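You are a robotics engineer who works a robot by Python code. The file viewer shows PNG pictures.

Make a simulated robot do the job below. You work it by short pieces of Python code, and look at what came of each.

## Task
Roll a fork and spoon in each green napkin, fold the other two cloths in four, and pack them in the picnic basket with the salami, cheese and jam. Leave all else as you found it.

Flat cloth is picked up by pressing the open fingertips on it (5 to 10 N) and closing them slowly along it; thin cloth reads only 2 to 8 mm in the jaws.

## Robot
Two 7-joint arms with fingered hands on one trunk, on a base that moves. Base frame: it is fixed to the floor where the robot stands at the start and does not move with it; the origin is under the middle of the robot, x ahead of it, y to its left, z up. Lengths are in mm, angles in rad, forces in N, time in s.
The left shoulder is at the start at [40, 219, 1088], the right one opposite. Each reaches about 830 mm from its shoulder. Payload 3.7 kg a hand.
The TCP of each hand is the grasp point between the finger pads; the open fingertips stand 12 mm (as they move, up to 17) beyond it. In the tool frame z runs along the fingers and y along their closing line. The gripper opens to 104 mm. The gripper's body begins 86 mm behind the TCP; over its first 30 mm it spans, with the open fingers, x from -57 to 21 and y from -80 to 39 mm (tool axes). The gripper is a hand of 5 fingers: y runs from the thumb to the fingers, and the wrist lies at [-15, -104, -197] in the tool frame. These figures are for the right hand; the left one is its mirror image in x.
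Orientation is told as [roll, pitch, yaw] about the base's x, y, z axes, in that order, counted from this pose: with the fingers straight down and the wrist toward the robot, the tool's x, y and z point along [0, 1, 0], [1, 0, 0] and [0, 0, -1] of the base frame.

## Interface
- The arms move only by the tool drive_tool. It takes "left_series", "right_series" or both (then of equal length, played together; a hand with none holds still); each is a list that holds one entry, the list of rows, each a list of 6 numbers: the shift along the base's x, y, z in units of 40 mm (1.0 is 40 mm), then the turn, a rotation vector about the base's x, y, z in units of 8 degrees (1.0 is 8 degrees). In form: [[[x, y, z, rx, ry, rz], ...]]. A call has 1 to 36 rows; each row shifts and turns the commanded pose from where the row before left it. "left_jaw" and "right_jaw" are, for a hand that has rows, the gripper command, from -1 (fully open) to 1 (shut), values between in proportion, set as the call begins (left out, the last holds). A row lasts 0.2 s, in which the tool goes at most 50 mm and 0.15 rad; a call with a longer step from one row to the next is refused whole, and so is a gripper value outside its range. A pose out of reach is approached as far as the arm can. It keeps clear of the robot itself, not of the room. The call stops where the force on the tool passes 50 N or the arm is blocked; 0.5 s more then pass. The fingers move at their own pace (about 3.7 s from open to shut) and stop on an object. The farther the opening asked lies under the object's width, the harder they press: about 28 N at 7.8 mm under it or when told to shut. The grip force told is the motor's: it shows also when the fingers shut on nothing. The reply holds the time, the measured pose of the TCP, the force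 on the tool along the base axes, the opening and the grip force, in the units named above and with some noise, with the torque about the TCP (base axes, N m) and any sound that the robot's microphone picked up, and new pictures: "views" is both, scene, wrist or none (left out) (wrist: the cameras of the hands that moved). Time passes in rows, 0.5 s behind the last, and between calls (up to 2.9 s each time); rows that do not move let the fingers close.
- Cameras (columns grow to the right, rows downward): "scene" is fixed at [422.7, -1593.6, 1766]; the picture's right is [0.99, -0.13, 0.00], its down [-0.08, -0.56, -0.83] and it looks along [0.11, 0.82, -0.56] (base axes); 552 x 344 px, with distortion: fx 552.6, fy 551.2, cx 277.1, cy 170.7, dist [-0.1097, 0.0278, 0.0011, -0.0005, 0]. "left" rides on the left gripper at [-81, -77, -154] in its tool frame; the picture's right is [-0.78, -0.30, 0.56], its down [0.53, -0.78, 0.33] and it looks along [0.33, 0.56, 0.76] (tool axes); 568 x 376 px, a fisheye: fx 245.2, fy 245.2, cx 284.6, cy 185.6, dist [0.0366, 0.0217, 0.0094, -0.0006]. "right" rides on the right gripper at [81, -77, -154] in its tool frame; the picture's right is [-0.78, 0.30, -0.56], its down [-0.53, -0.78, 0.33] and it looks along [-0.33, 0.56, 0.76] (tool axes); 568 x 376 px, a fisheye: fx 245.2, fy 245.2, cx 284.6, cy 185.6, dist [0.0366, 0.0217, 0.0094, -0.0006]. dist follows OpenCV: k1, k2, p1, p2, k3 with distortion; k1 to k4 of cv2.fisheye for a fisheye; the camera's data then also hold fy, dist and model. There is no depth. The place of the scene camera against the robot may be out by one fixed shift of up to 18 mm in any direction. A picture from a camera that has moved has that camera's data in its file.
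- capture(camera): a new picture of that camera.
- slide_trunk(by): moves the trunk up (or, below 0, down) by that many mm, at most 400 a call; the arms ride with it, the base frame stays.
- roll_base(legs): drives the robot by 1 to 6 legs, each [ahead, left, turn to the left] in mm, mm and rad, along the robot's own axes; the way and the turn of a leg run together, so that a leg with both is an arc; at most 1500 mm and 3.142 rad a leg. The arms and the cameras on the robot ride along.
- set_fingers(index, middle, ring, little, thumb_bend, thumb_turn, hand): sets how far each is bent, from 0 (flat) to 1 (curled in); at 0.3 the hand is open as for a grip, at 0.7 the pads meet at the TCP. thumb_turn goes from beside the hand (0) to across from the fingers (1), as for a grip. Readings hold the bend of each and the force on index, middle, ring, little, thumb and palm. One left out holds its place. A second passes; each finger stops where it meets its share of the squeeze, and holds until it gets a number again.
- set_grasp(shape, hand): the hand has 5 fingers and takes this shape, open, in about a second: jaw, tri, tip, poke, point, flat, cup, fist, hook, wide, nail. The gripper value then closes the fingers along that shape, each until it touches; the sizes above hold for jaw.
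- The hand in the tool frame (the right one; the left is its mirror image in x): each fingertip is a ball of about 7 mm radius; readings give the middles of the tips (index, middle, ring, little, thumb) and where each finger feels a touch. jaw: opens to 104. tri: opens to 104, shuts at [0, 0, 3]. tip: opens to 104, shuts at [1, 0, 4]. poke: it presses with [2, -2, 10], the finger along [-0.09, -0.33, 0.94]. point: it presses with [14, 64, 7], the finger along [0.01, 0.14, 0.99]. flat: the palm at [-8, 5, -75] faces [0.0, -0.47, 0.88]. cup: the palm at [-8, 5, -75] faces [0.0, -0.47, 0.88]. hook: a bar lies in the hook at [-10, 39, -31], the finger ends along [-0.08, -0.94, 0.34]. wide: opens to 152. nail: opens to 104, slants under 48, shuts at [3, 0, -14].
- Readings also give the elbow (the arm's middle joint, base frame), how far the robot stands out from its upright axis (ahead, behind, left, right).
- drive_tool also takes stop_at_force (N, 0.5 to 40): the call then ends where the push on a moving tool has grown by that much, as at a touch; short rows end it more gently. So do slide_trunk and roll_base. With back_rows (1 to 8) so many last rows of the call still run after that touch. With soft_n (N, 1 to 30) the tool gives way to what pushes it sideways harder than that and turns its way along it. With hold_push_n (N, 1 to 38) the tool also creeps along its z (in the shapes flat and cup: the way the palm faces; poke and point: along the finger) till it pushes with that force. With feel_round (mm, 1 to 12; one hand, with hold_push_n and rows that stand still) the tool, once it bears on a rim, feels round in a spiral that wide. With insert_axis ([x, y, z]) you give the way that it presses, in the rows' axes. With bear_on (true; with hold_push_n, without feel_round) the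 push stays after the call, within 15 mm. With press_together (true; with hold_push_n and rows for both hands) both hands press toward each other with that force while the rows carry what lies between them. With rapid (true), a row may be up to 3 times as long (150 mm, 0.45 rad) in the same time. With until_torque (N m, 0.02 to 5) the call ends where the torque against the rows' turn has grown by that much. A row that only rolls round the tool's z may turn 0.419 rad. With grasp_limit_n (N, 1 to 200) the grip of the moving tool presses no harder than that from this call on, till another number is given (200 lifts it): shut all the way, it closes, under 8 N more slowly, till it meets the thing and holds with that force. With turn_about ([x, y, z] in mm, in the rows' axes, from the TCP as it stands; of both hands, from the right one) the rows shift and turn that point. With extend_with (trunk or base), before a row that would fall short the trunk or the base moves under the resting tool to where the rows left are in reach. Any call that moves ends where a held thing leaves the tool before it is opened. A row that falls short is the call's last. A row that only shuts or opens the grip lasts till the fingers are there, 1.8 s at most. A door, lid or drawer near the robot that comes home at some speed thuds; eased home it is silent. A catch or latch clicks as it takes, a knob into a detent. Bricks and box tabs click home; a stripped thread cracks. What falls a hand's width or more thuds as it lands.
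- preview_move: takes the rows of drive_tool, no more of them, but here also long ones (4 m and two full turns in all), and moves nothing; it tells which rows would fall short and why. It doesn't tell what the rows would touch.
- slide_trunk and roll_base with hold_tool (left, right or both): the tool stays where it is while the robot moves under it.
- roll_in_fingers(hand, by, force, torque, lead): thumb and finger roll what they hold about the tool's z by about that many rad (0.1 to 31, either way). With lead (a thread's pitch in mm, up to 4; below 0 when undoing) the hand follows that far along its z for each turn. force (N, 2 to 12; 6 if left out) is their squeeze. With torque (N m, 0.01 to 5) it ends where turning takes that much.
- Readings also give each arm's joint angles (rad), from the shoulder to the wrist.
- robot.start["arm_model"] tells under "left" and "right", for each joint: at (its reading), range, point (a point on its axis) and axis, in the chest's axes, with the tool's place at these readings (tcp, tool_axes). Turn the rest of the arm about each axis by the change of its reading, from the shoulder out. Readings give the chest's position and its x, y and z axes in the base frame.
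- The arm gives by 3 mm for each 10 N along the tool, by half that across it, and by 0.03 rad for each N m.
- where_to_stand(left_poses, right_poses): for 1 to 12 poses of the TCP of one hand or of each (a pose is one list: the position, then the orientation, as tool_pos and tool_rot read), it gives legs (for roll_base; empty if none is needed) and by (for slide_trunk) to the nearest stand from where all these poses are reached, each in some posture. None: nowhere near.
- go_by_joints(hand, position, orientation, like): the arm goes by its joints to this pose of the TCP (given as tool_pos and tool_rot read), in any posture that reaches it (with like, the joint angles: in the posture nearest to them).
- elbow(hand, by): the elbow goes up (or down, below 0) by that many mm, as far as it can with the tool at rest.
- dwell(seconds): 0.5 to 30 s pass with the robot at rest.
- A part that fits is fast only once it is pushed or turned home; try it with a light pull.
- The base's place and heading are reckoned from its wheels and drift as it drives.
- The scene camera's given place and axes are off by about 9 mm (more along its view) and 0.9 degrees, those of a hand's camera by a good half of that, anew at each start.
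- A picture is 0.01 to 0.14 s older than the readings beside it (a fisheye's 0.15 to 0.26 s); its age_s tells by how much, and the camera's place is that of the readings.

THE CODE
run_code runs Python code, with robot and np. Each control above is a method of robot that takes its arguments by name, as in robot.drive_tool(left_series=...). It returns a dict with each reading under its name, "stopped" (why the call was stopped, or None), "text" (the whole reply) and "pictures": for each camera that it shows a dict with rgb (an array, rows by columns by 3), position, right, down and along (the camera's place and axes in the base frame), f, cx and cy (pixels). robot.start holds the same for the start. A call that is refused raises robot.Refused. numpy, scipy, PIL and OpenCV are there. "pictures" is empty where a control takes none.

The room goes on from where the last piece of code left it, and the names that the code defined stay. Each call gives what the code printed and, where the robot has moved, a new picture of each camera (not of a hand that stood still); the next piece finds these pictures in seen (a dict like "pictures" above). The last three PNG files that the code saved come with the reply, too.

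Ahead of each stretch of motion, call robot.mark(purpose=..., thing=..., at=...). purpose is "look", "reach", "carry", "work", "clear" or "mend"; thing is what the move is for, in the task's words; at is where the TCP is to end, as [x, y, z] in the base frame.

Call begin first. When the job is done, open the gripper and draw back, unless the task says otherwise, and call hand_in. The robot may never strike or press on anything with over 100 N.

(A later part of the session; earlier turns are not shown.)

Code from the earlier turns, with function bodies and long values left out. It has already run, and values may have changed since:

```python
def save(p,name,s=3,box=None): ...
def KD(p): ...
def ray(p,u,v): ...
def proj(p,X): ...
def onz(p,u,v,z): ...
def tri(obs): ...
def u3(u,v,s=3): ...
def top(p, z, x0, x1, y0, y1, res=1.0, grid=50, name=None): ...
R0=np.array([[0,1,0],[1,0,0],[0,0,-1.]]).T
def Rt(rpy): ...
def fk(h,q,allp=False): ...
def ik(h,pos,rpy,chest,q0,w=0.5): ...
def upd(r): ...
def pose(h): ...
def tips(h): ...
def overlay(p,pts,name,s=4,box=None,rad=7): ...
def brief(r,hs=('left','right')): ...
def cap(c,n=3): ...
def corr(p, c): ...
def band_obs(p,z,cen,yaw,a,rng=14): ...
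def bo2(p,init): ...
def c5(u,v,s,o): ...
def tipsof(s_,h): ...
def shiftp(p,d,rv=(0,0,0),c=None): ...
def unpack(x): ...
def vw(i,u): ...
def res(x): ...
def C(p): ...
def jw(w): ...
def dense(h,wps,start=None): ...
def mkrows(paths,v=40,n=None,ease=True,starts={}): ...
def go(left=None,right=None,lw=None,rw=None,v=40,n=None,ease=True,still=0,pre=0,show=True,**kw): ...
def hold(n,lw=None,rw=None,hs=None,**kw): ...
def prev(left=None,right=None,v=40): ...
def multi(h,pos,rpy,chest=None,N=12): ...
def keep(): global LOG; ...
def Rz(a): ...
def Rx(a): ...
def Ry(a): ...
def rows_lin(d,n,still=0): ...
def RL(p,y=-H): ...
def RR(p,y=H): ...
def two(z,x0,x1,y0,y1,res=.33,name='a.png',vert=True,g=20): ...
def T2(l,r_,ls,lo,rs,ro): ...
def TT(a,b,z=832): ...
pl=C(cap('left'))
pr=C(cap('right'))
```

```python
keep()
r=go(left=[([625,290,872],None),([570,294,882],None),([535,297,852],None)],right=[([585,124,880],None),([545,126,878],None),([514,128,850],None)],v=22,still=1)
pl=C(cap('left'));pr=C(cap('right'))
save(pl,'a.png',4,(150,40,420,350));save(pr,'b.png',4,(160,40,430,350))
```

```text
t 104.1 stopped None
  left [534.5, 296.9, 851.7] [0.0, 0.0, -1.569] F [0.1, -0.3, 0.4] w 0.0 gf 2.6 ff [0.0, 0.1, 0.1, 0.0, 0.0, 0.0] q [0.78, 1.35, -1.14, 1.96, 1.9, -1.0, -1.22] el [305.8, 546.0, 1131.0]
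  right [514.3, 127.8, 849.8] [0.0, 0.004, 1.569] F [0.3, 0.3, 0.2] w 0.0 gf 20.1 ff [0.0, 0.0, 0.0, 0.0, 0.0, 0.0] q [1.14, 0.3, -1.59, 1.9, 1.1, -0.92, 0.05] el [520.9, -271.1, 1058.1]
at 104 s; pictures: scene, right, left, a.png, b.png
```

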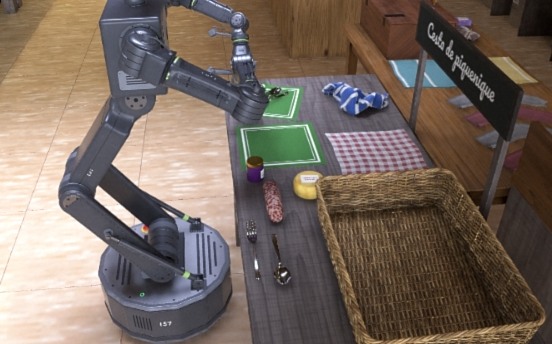

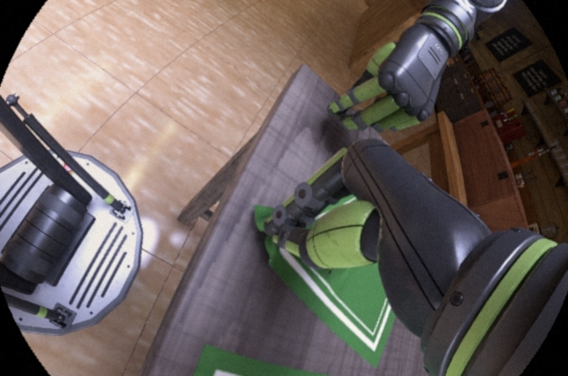

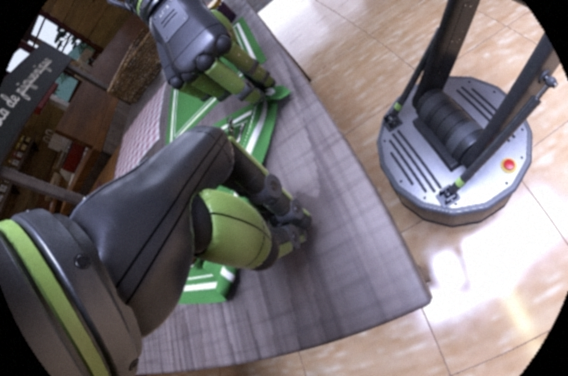

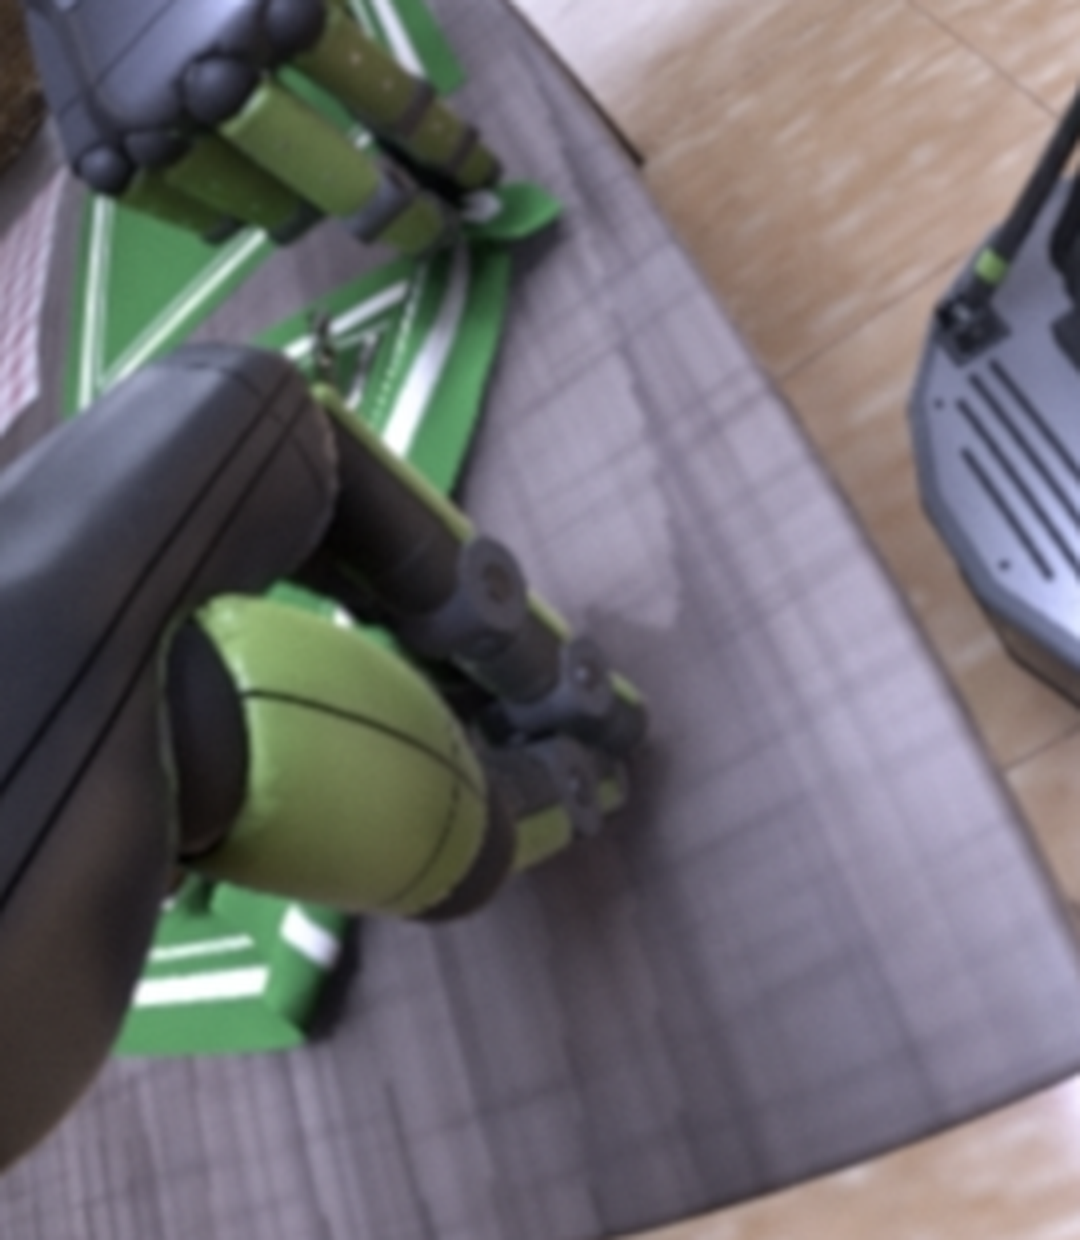

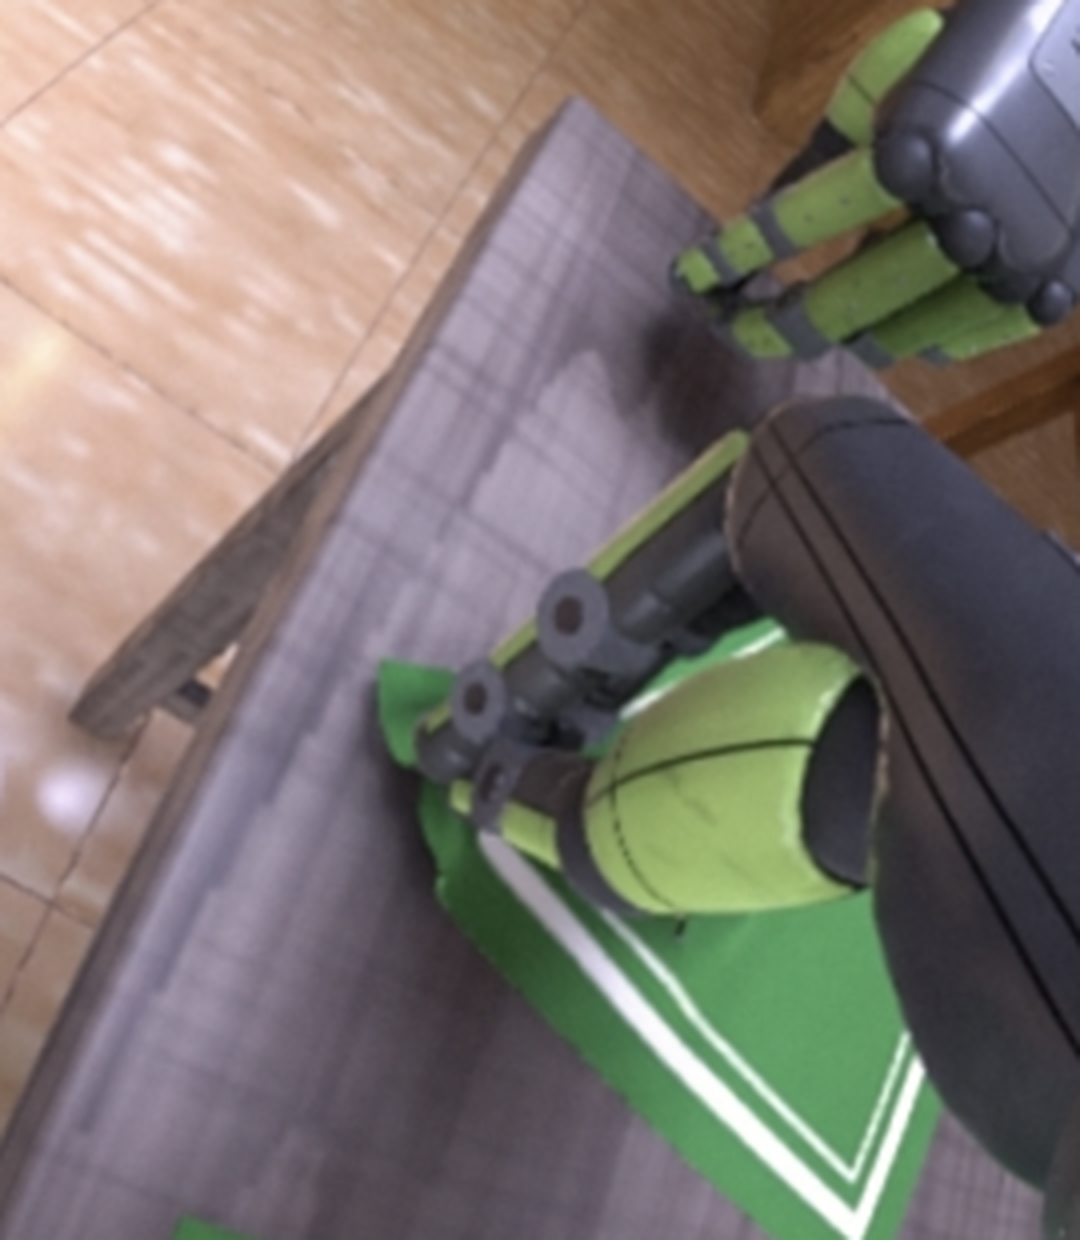

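```python
keep()
robot.mark(purpose='mend',thing='green napkin',at=[620,280,848])
r=go(left=[([560,300,885],RL(0)),([660,305,905],RL(0))],lw=32,v=40,still=2)
pl=C(cap('left'));pr=C(cap('right'))
top(pl,828,470,800,20,360,.3,20,name='a.png');save(pl,'b.png',5,(230,20,480,280))
```

```text
t 106.2 stopped None
  left [660.9, 304.2, 905.5] [0.002, 0.0, -1.573] F [0.1, -0.2, 0.2] w 31.4 gf 0.0 ff [0.0, 0.0, 0.0, 0.0, 0.1, 0.1] q [1.02, 1.03, -1.04, 1.51, 1.9, -1.35, -1.23] el [396.0, 503.1, 1102.9]
at 106 s; pictures: scene, left, a.png, b.png
```

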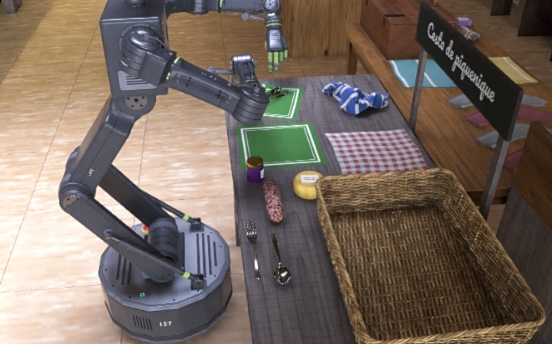

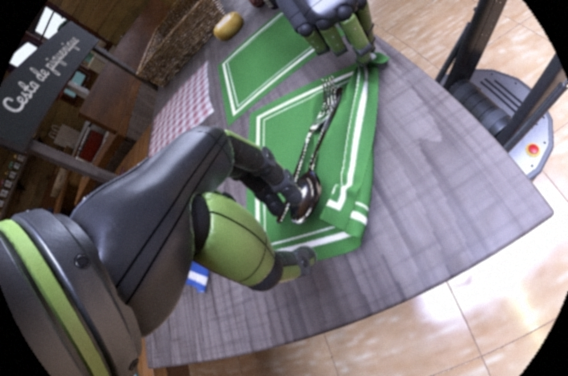

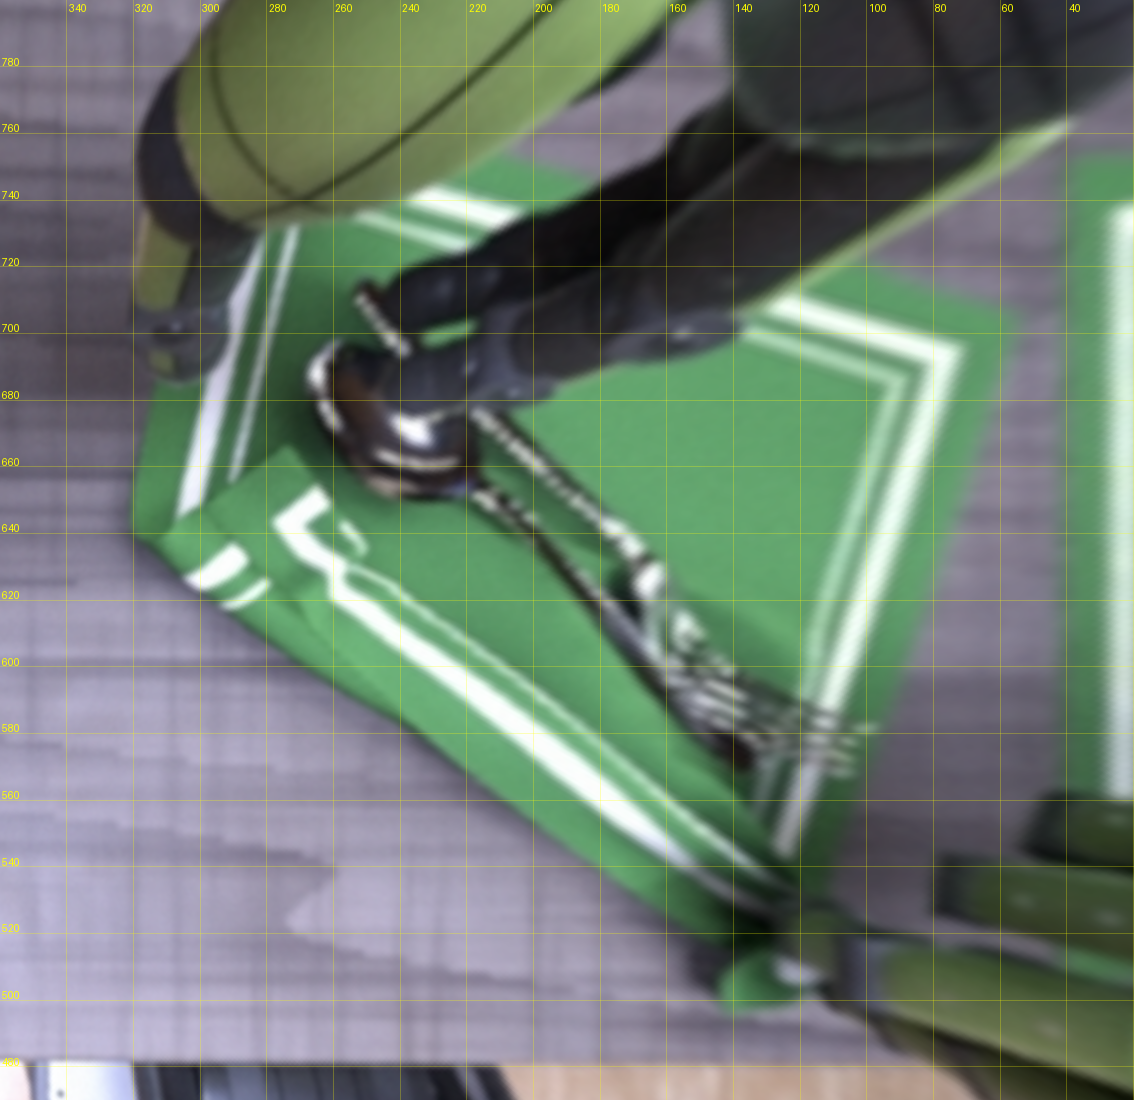

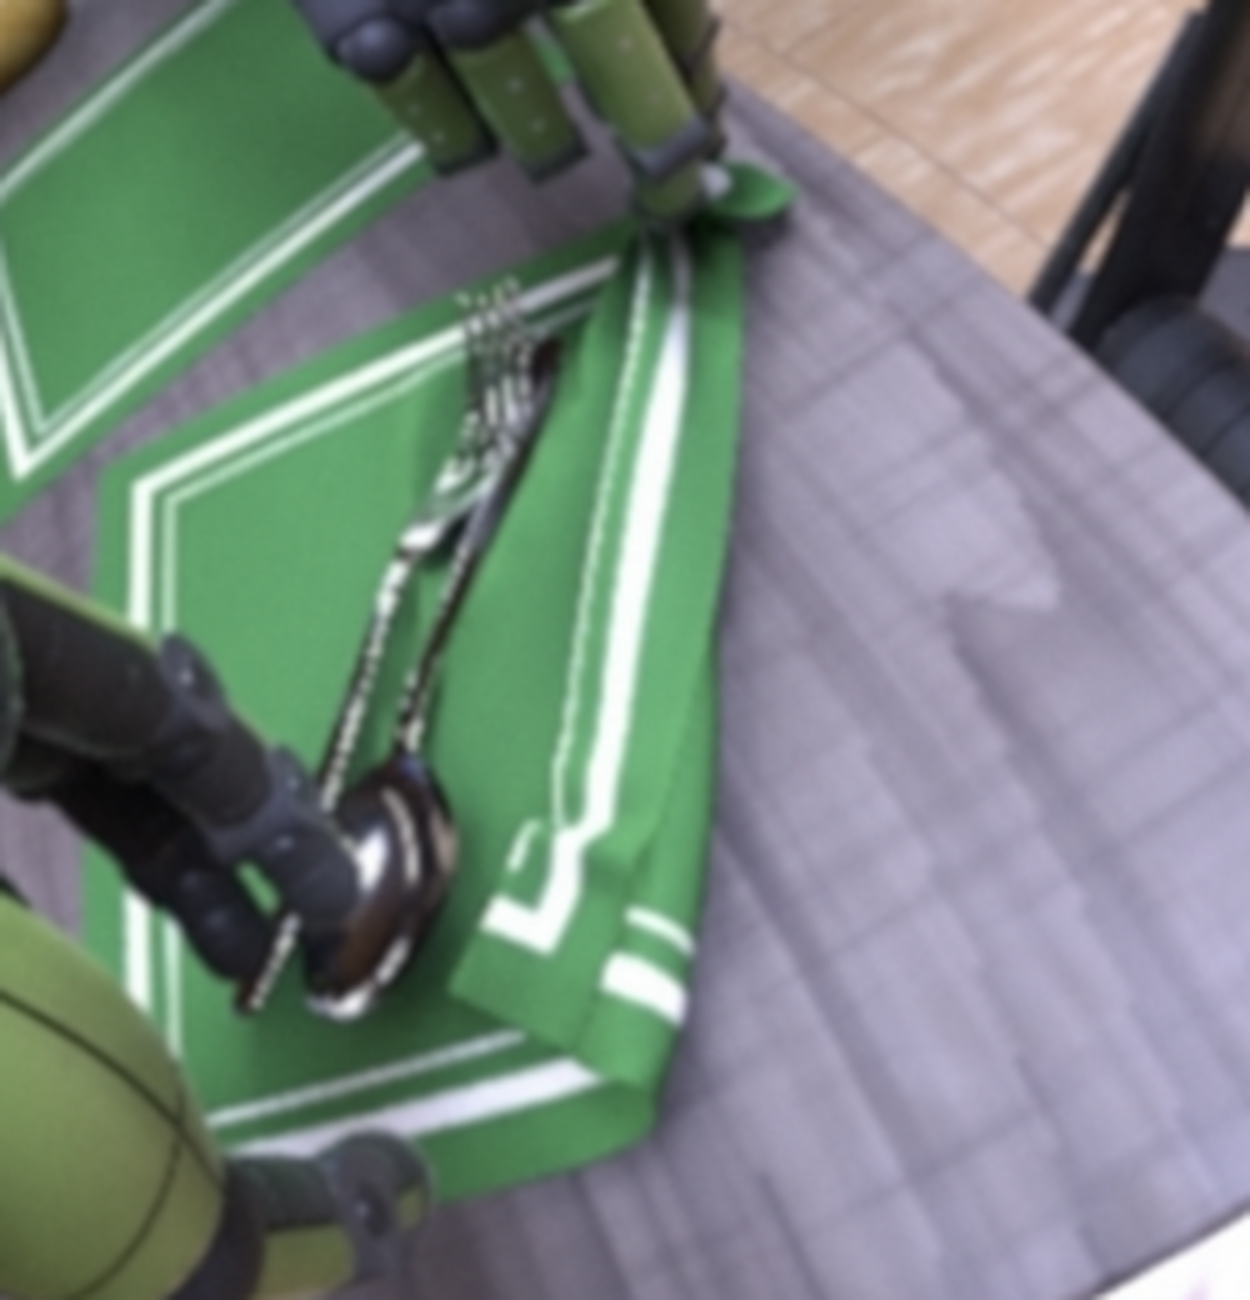

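```python
keep()
yb=-2.0
r=go(left=[([640,288,870],RL(0,-1.8)),([633,280,840],RL(0,yb))],lw=16,v=25,still=1)
r=go(left=[([590,303,839.5],None)],v=9,ease=False,still=1)
pl=C(cap('left'))
top(pl,828,470,800,20,380,.3,20,name='a.png');save(pl,'b.png',5,(160,60,430,340))
```

```text
t 108.1 stopped None
  left [633.0, 280.3, 839.3] [-0.003, -0.002, -2.0] F [0.1, -0.4, 0.3] w 15.6 gf 0.1 ff [0.1, 0.1, 0.0, 0.0, 0.0, 0.1] q [0.97, 0.9, -1.13, 1.42, 1.87, -1.48, -1.61] el [419.0, 476.9, 1076.1]
t 109.7 stopped None
  left [589.2, 302.7, 839.8] [-0.002, -0.001, -1.997] F [0.0, -0.1, 0.2] w 15.6 gf 0.0 ff [0.0, 0.1, 0.0, 0.0, 0.0, 0.0] q [0.89, 1.05, -1.11, 1.58, 1.9, -1.43, -1.61] el [379.0, 506.2, 1086.1]
at 110 s; pictures: scene, left, a.png, b.png
```

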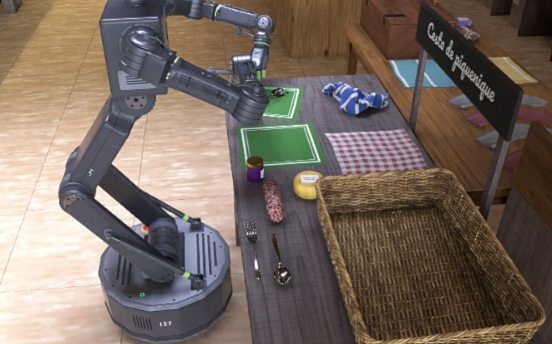

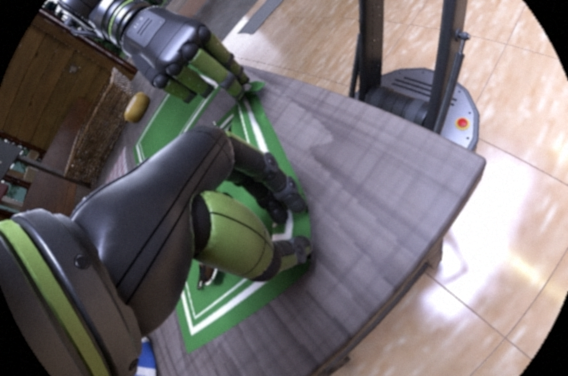

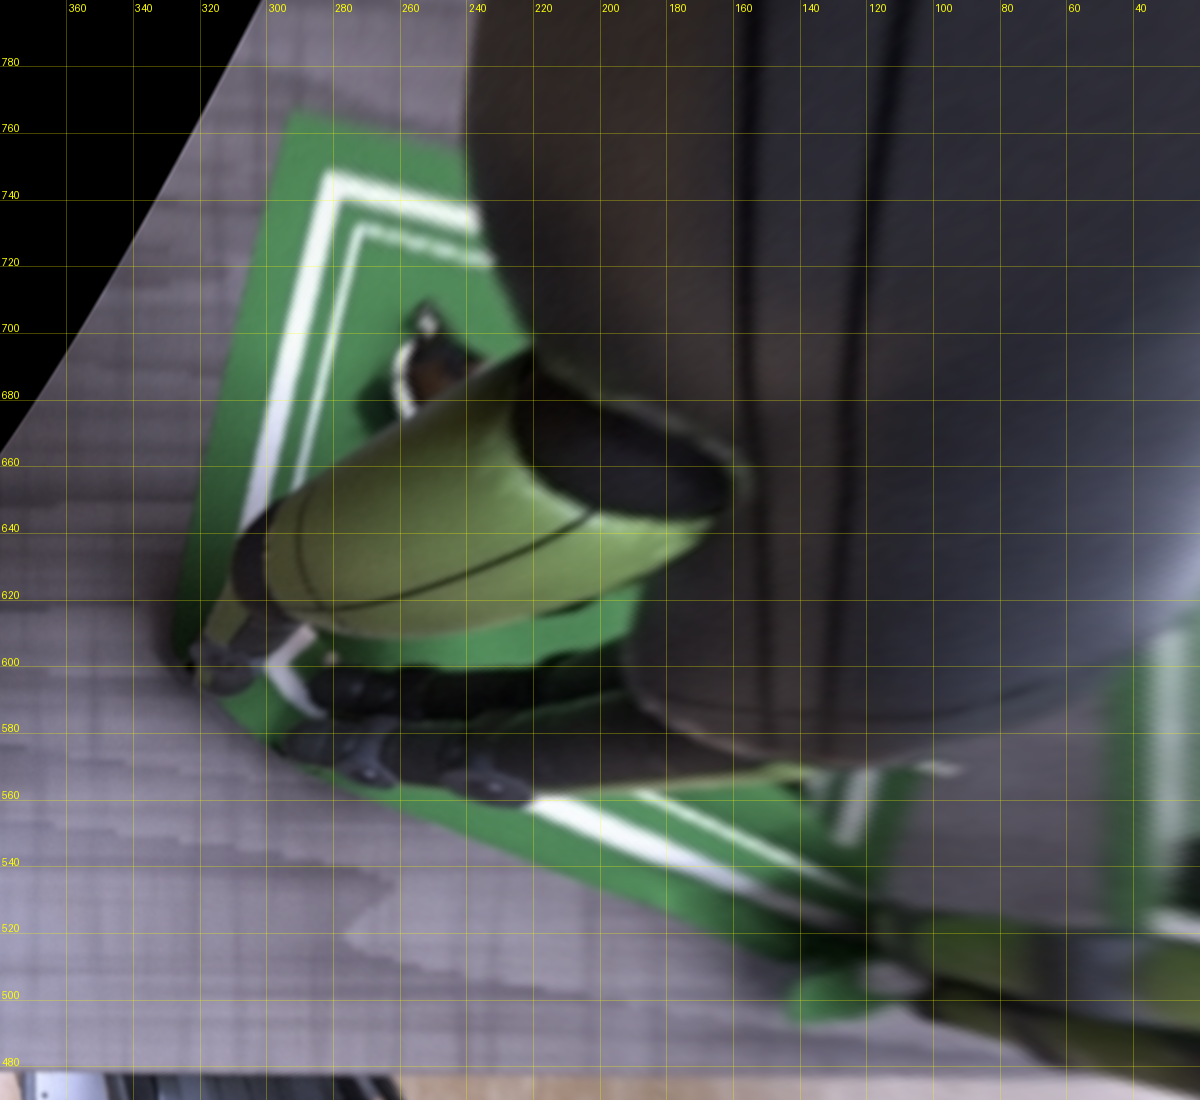

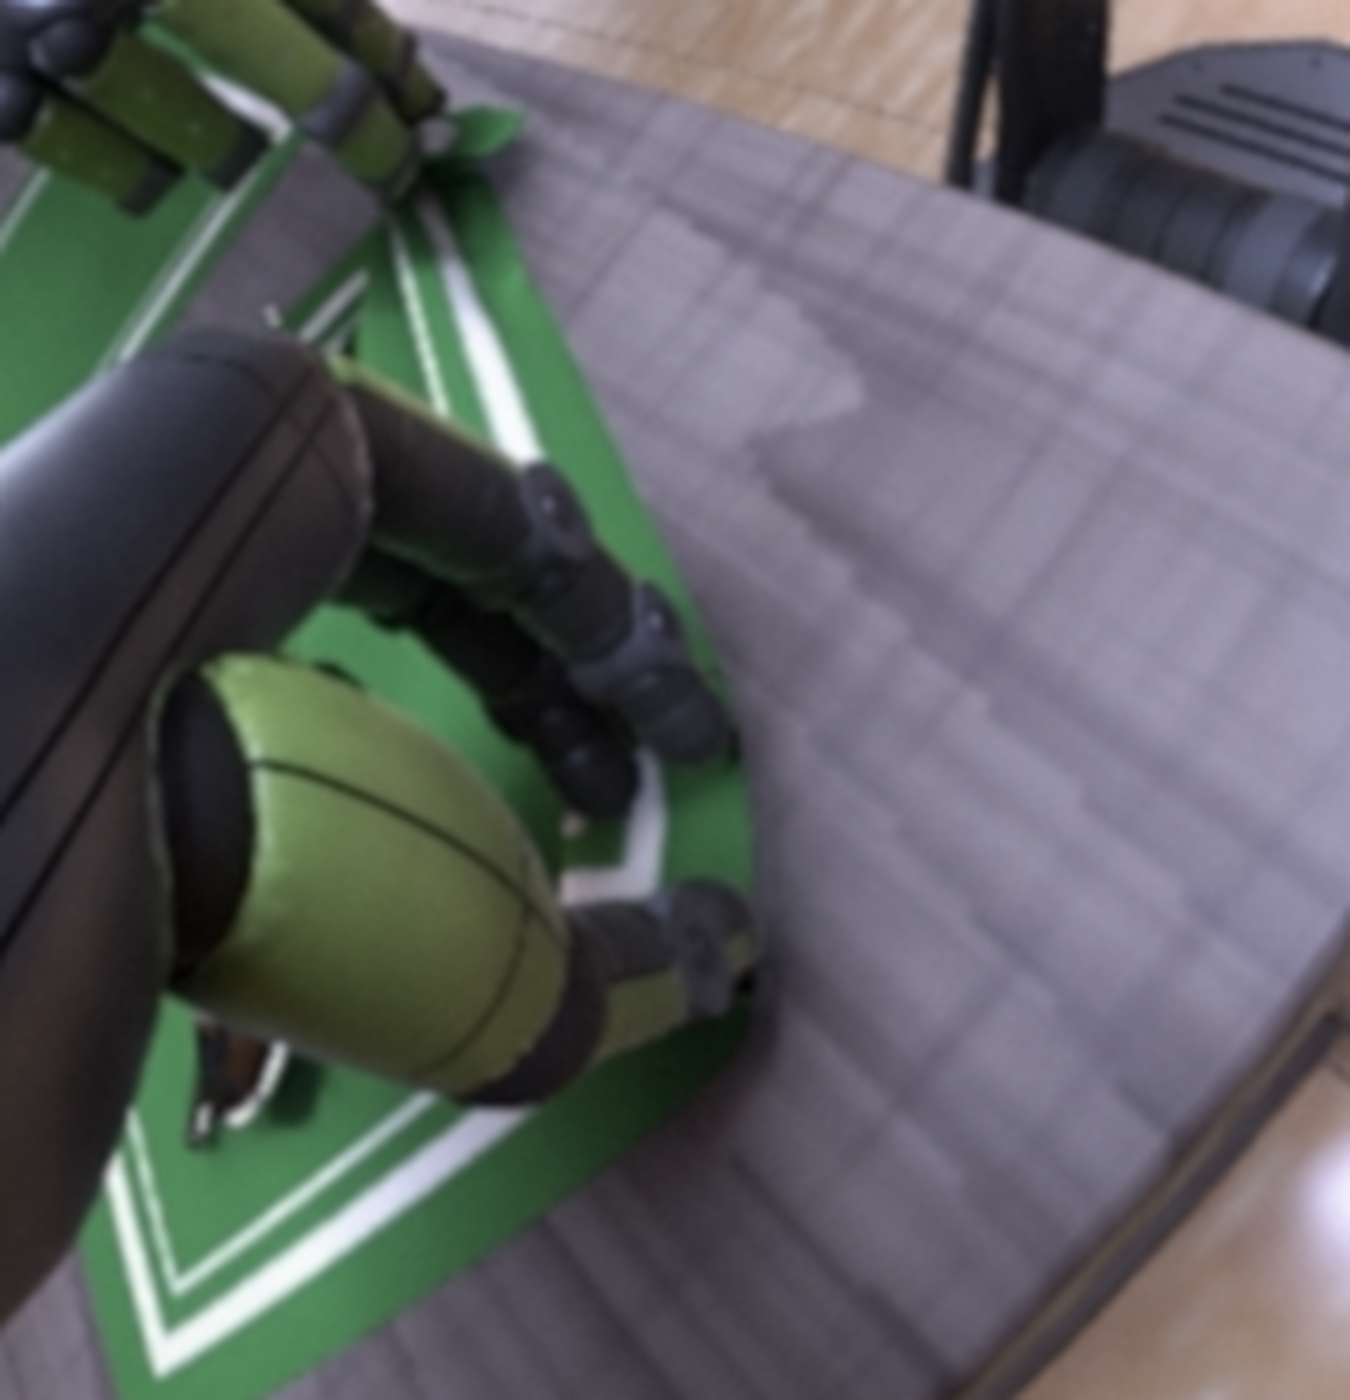

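```python
keep()
r=go(left=[([568,313,837.5],None),([548,323,834.5],None),([530,331,834.3],None)],v=9,ease=False,still=1)
pl=C(cap('left'))
top(pl,825,470,800,20,380,.3,20,name='a.png');save(pl,'b.png',5,(160,60,430,340))
```

```text
t 111.7 stopped None
  left [530.4, 331.4, 834.5] [-0.002, -0.001, -1.997] F [-0.1, -0.1, 0.1] w 15.6 gf 0.1 ff [0.0, 0.0, 0.0, 0.0, 0.0, 0.0] q [0.76, 1.24, -1.09, 1.76, 1.94, -1.34, -1.67] el [327.3, 534.9, 1109.1]
at 112 s; pictures: scene, left, a.png, b.png
```

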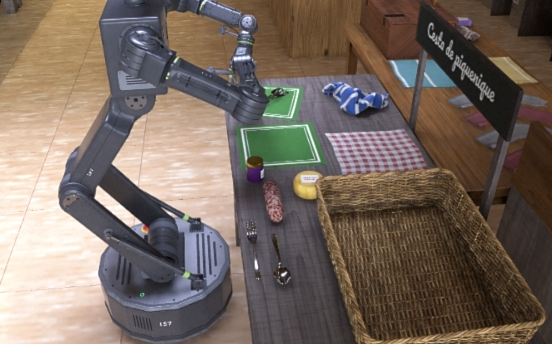

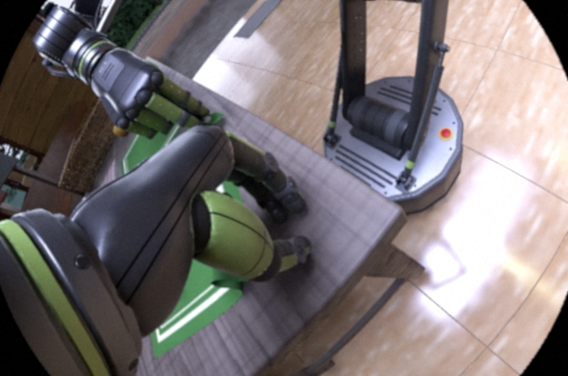

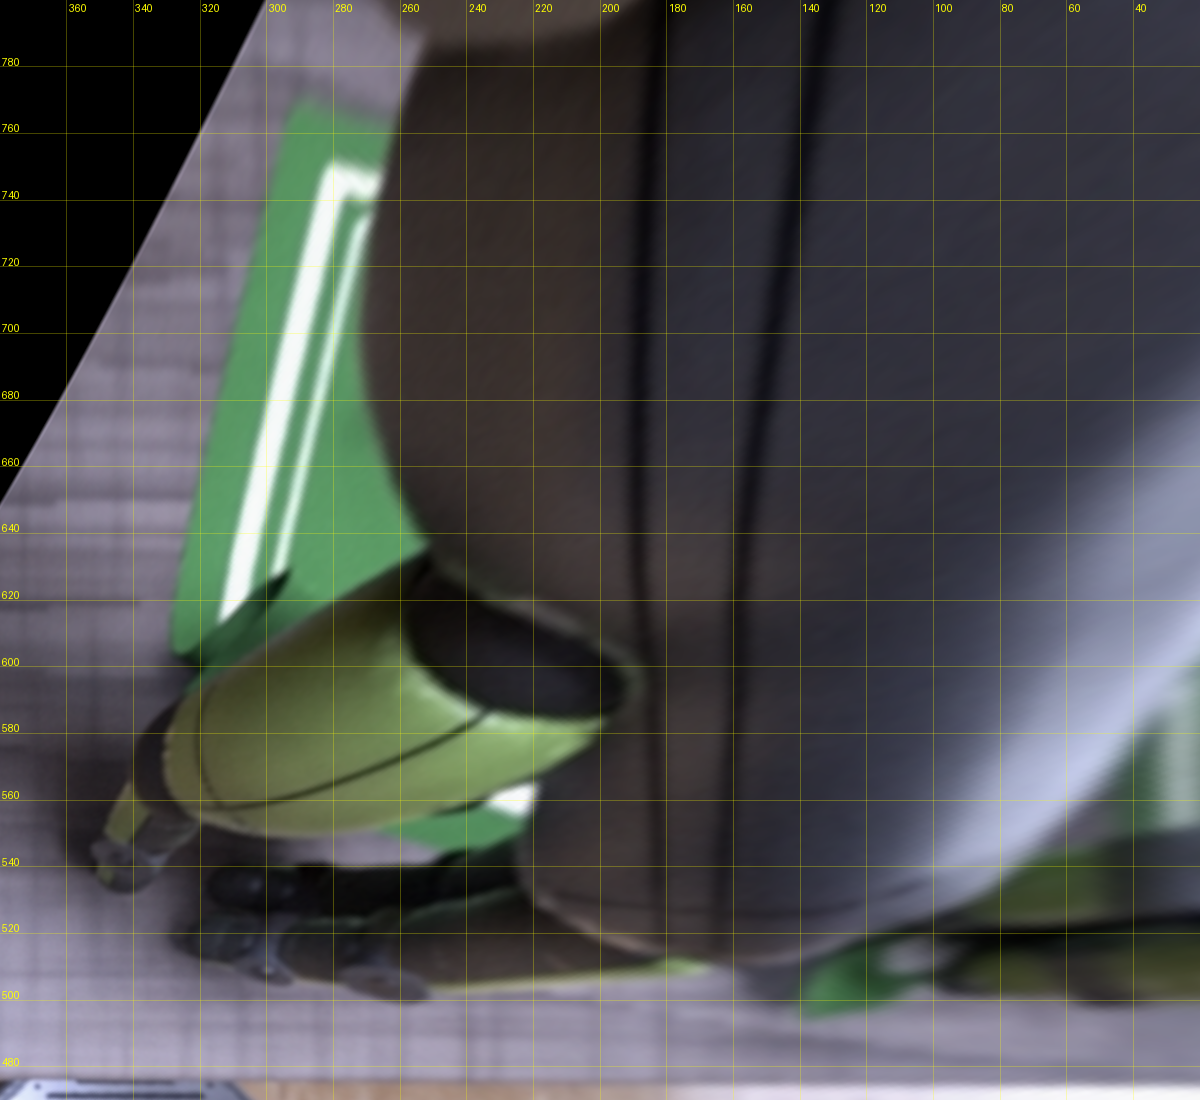

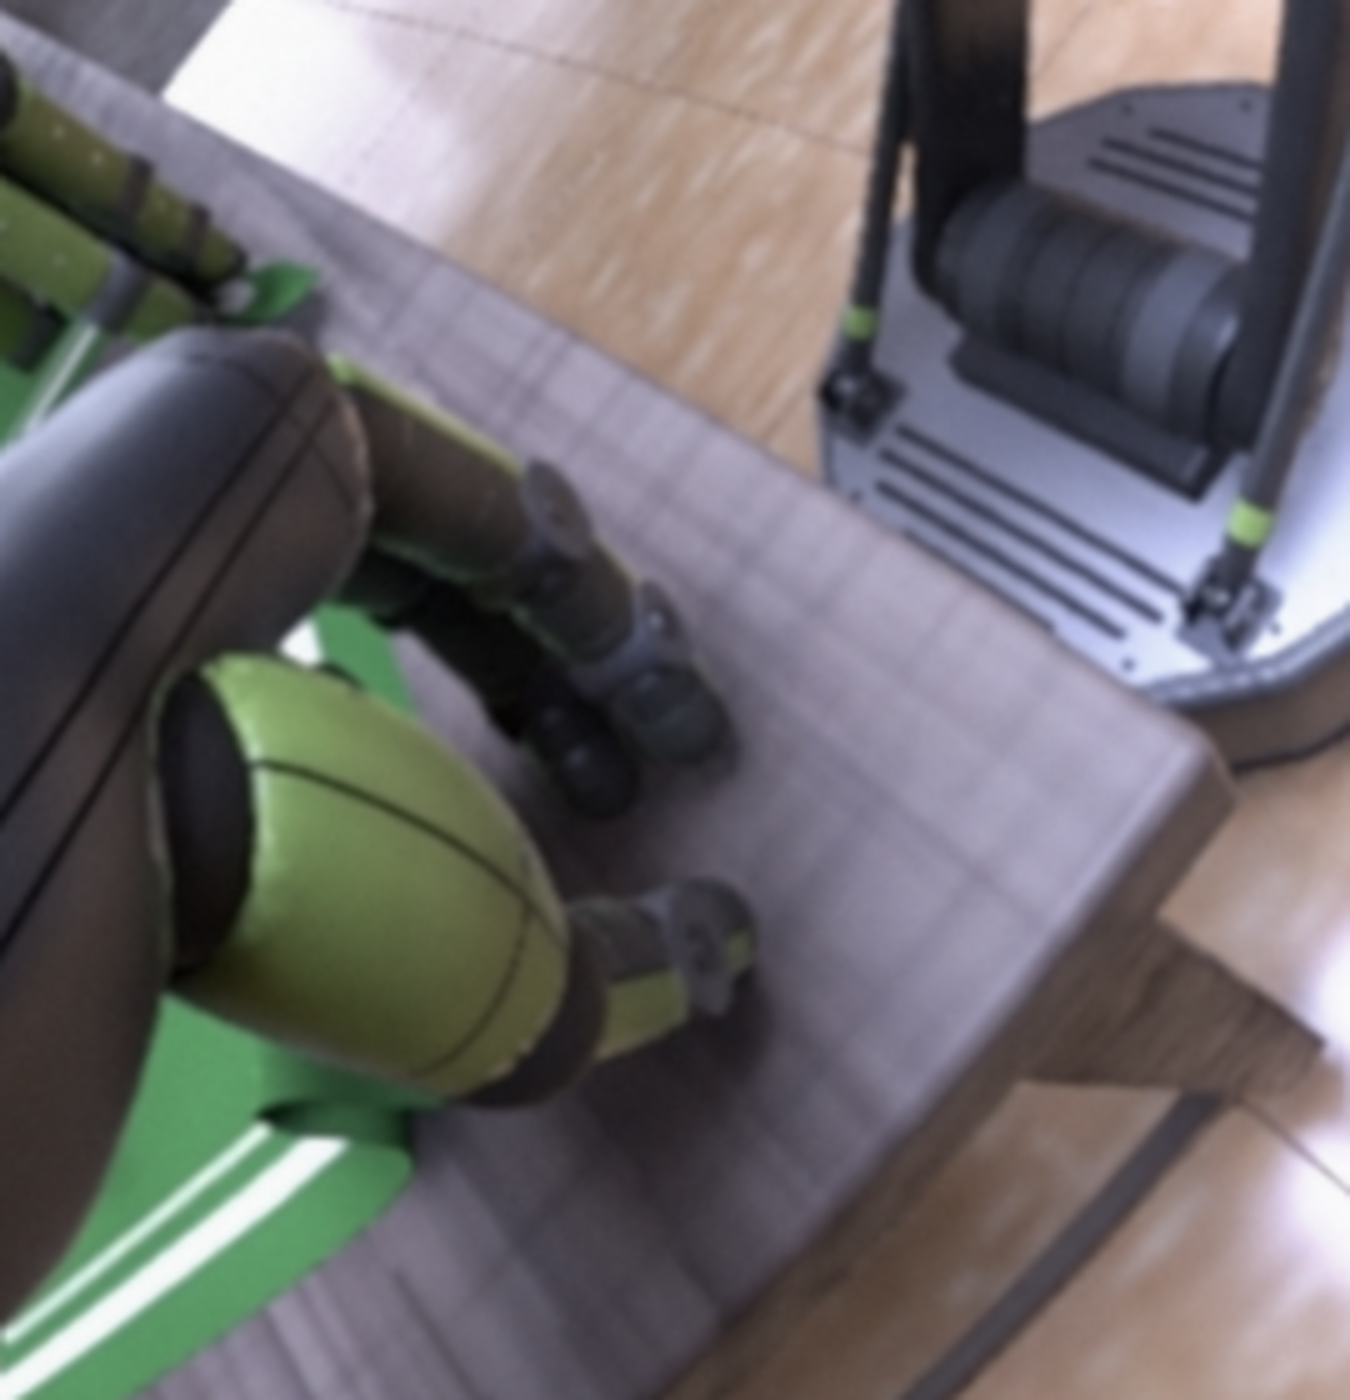

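```python
keep()
r=go(left=[([545,322,865],None),([615,305,885],RL(0,-1.8))],lw=26,v=35,still=1)
pl=C(cap('left'))
top(pl,828,470,800,60,380,.3,20,name='a.png');save(pl,'b.png',7,(240,130,420,300))
```

```text
t 113.6 stopped None
  left [615.0, 304.9, 885.4] [-0.002, -0.002, -1.802] F [0.0, 0.1, 0.2] w 24.0 gf 0.0 ff [0.0, 0.1, 0.1, 0.0, 0.0, 0.1] q [0.96, 1.08, -1.07, 1.6, 1.93, -1.41, -1.42] el [379.9, 512.0, 1101.1]
at 114 s; pictures: scene, left, a.png, b.png
```

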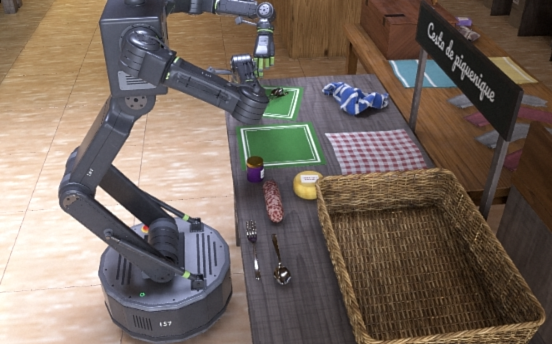

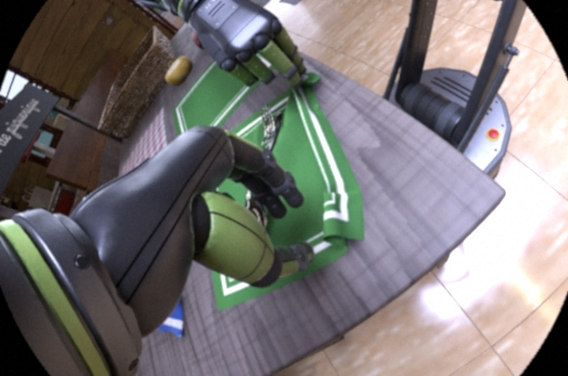

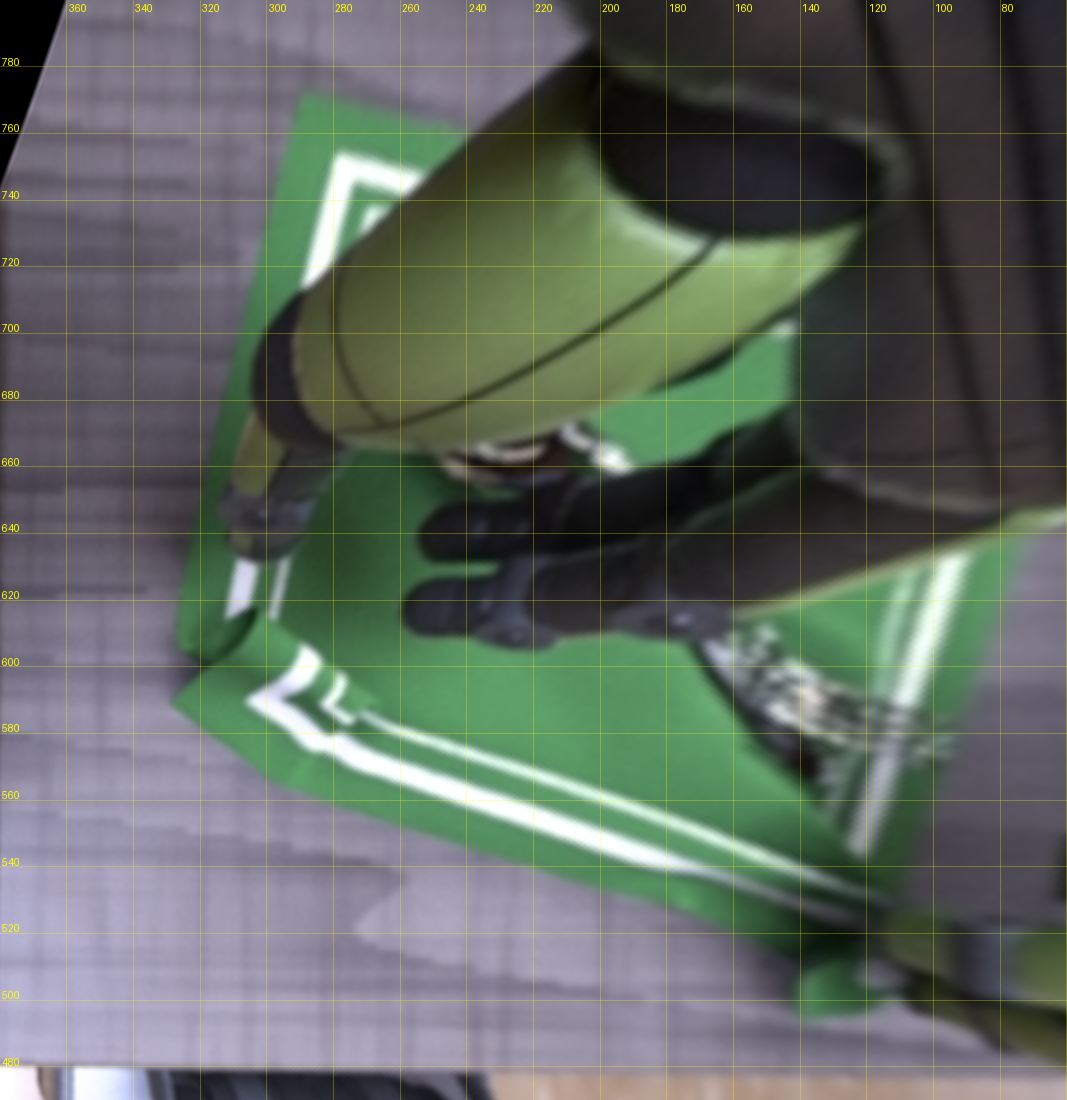

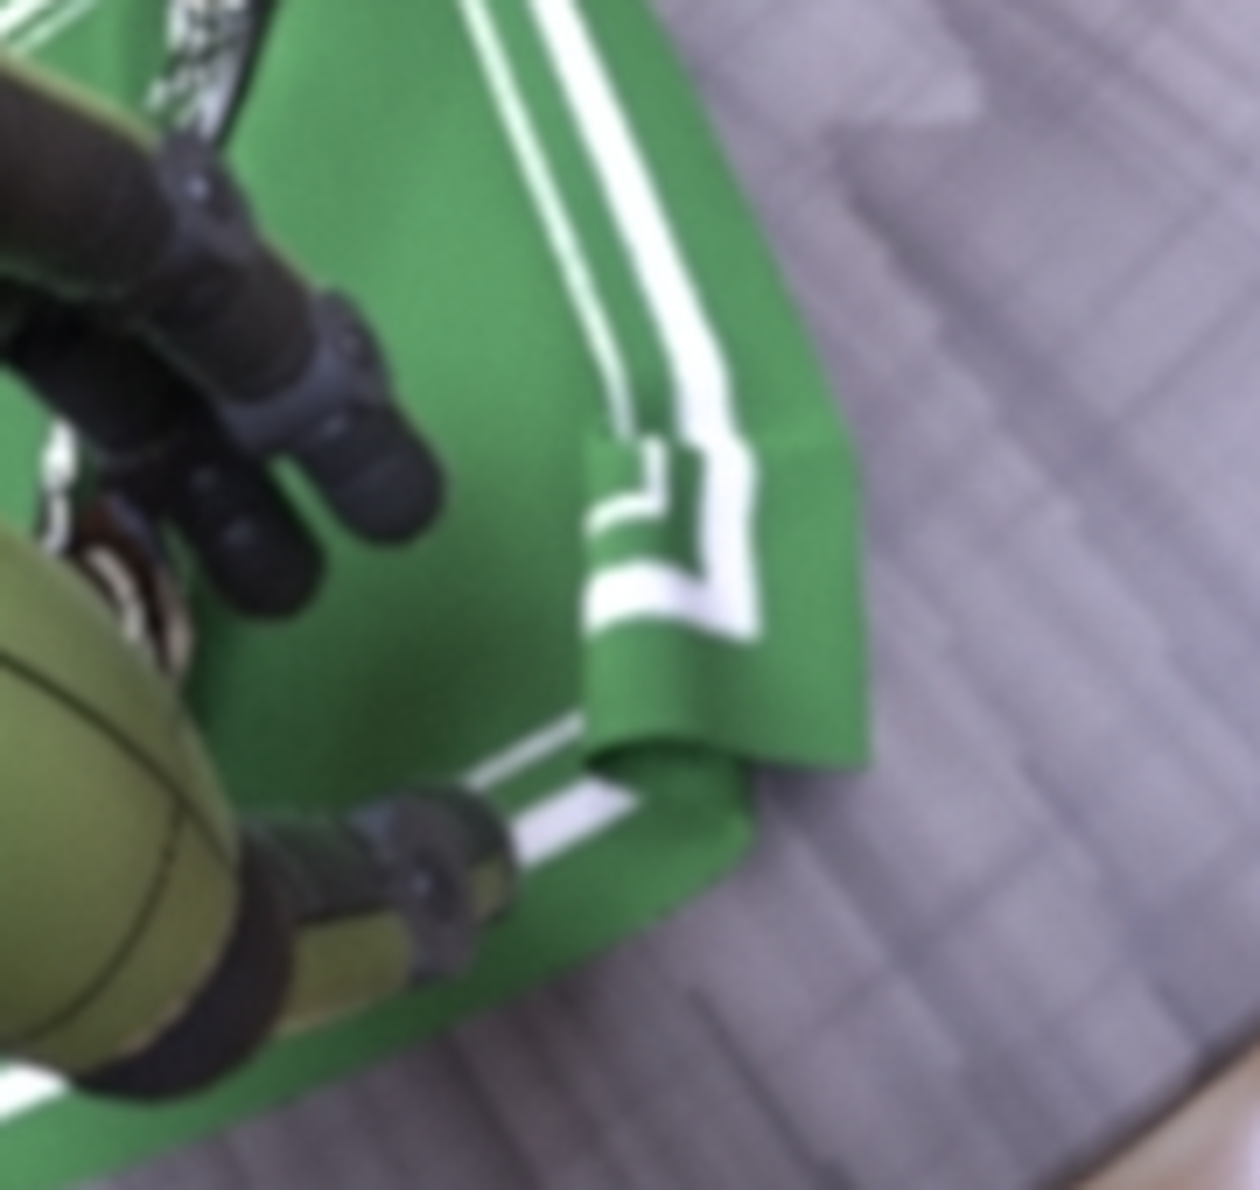

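```python
keep()
Rb=Rz(-0.63)@Ry(0.1)@R0
r=go(left=[([575,318,860],Rb),([568.5,321,838],Rb)],v=40,still=0)
r=hold(4,hs=['left'],hold_push_n=3)
print(tips('left'))
pl=C(cap('left'));save(pl,'b.png',7,(230,130,410,300))
```

```text
t 116.7 stopped None
  left [568.3, 321.0, 837.4] [0.002, 0.103, -0.623] F [-0.2, 0.2, 0.4] w 24.0 gf 0.0 ff [0.0, 0.0, 0.0, 0.1, 0.1, 0.0] q [0.69, 1.41, -1.14, 2.12, 1.13, -0.73, 0.16] el [287.9, 551.0, 1141.0]
t 118.0 stopped None
  left [568.4, 320.9, 834.5] [0.002, 0.102, -0.627] F [-0.2, -0.5, 3.1] w 24.4 gf 0.1 ff [0.1, 0.1, 0.0, 0.0, 0.0, 0.0] q [0.68, 1.41, -1.15, 2.11, 1.13, -0.72, 0.15] el [289.1, 550.1, 1139.9]
[[579.049 302.449 829.074]
 [589.878 316.833 828.373]
 [582.474 342.179 890.654]
 [588.493 351.511 896.568]
 [551.654 333.657 834.142]]
at 118 s; pictures: scene, left, b.png
```

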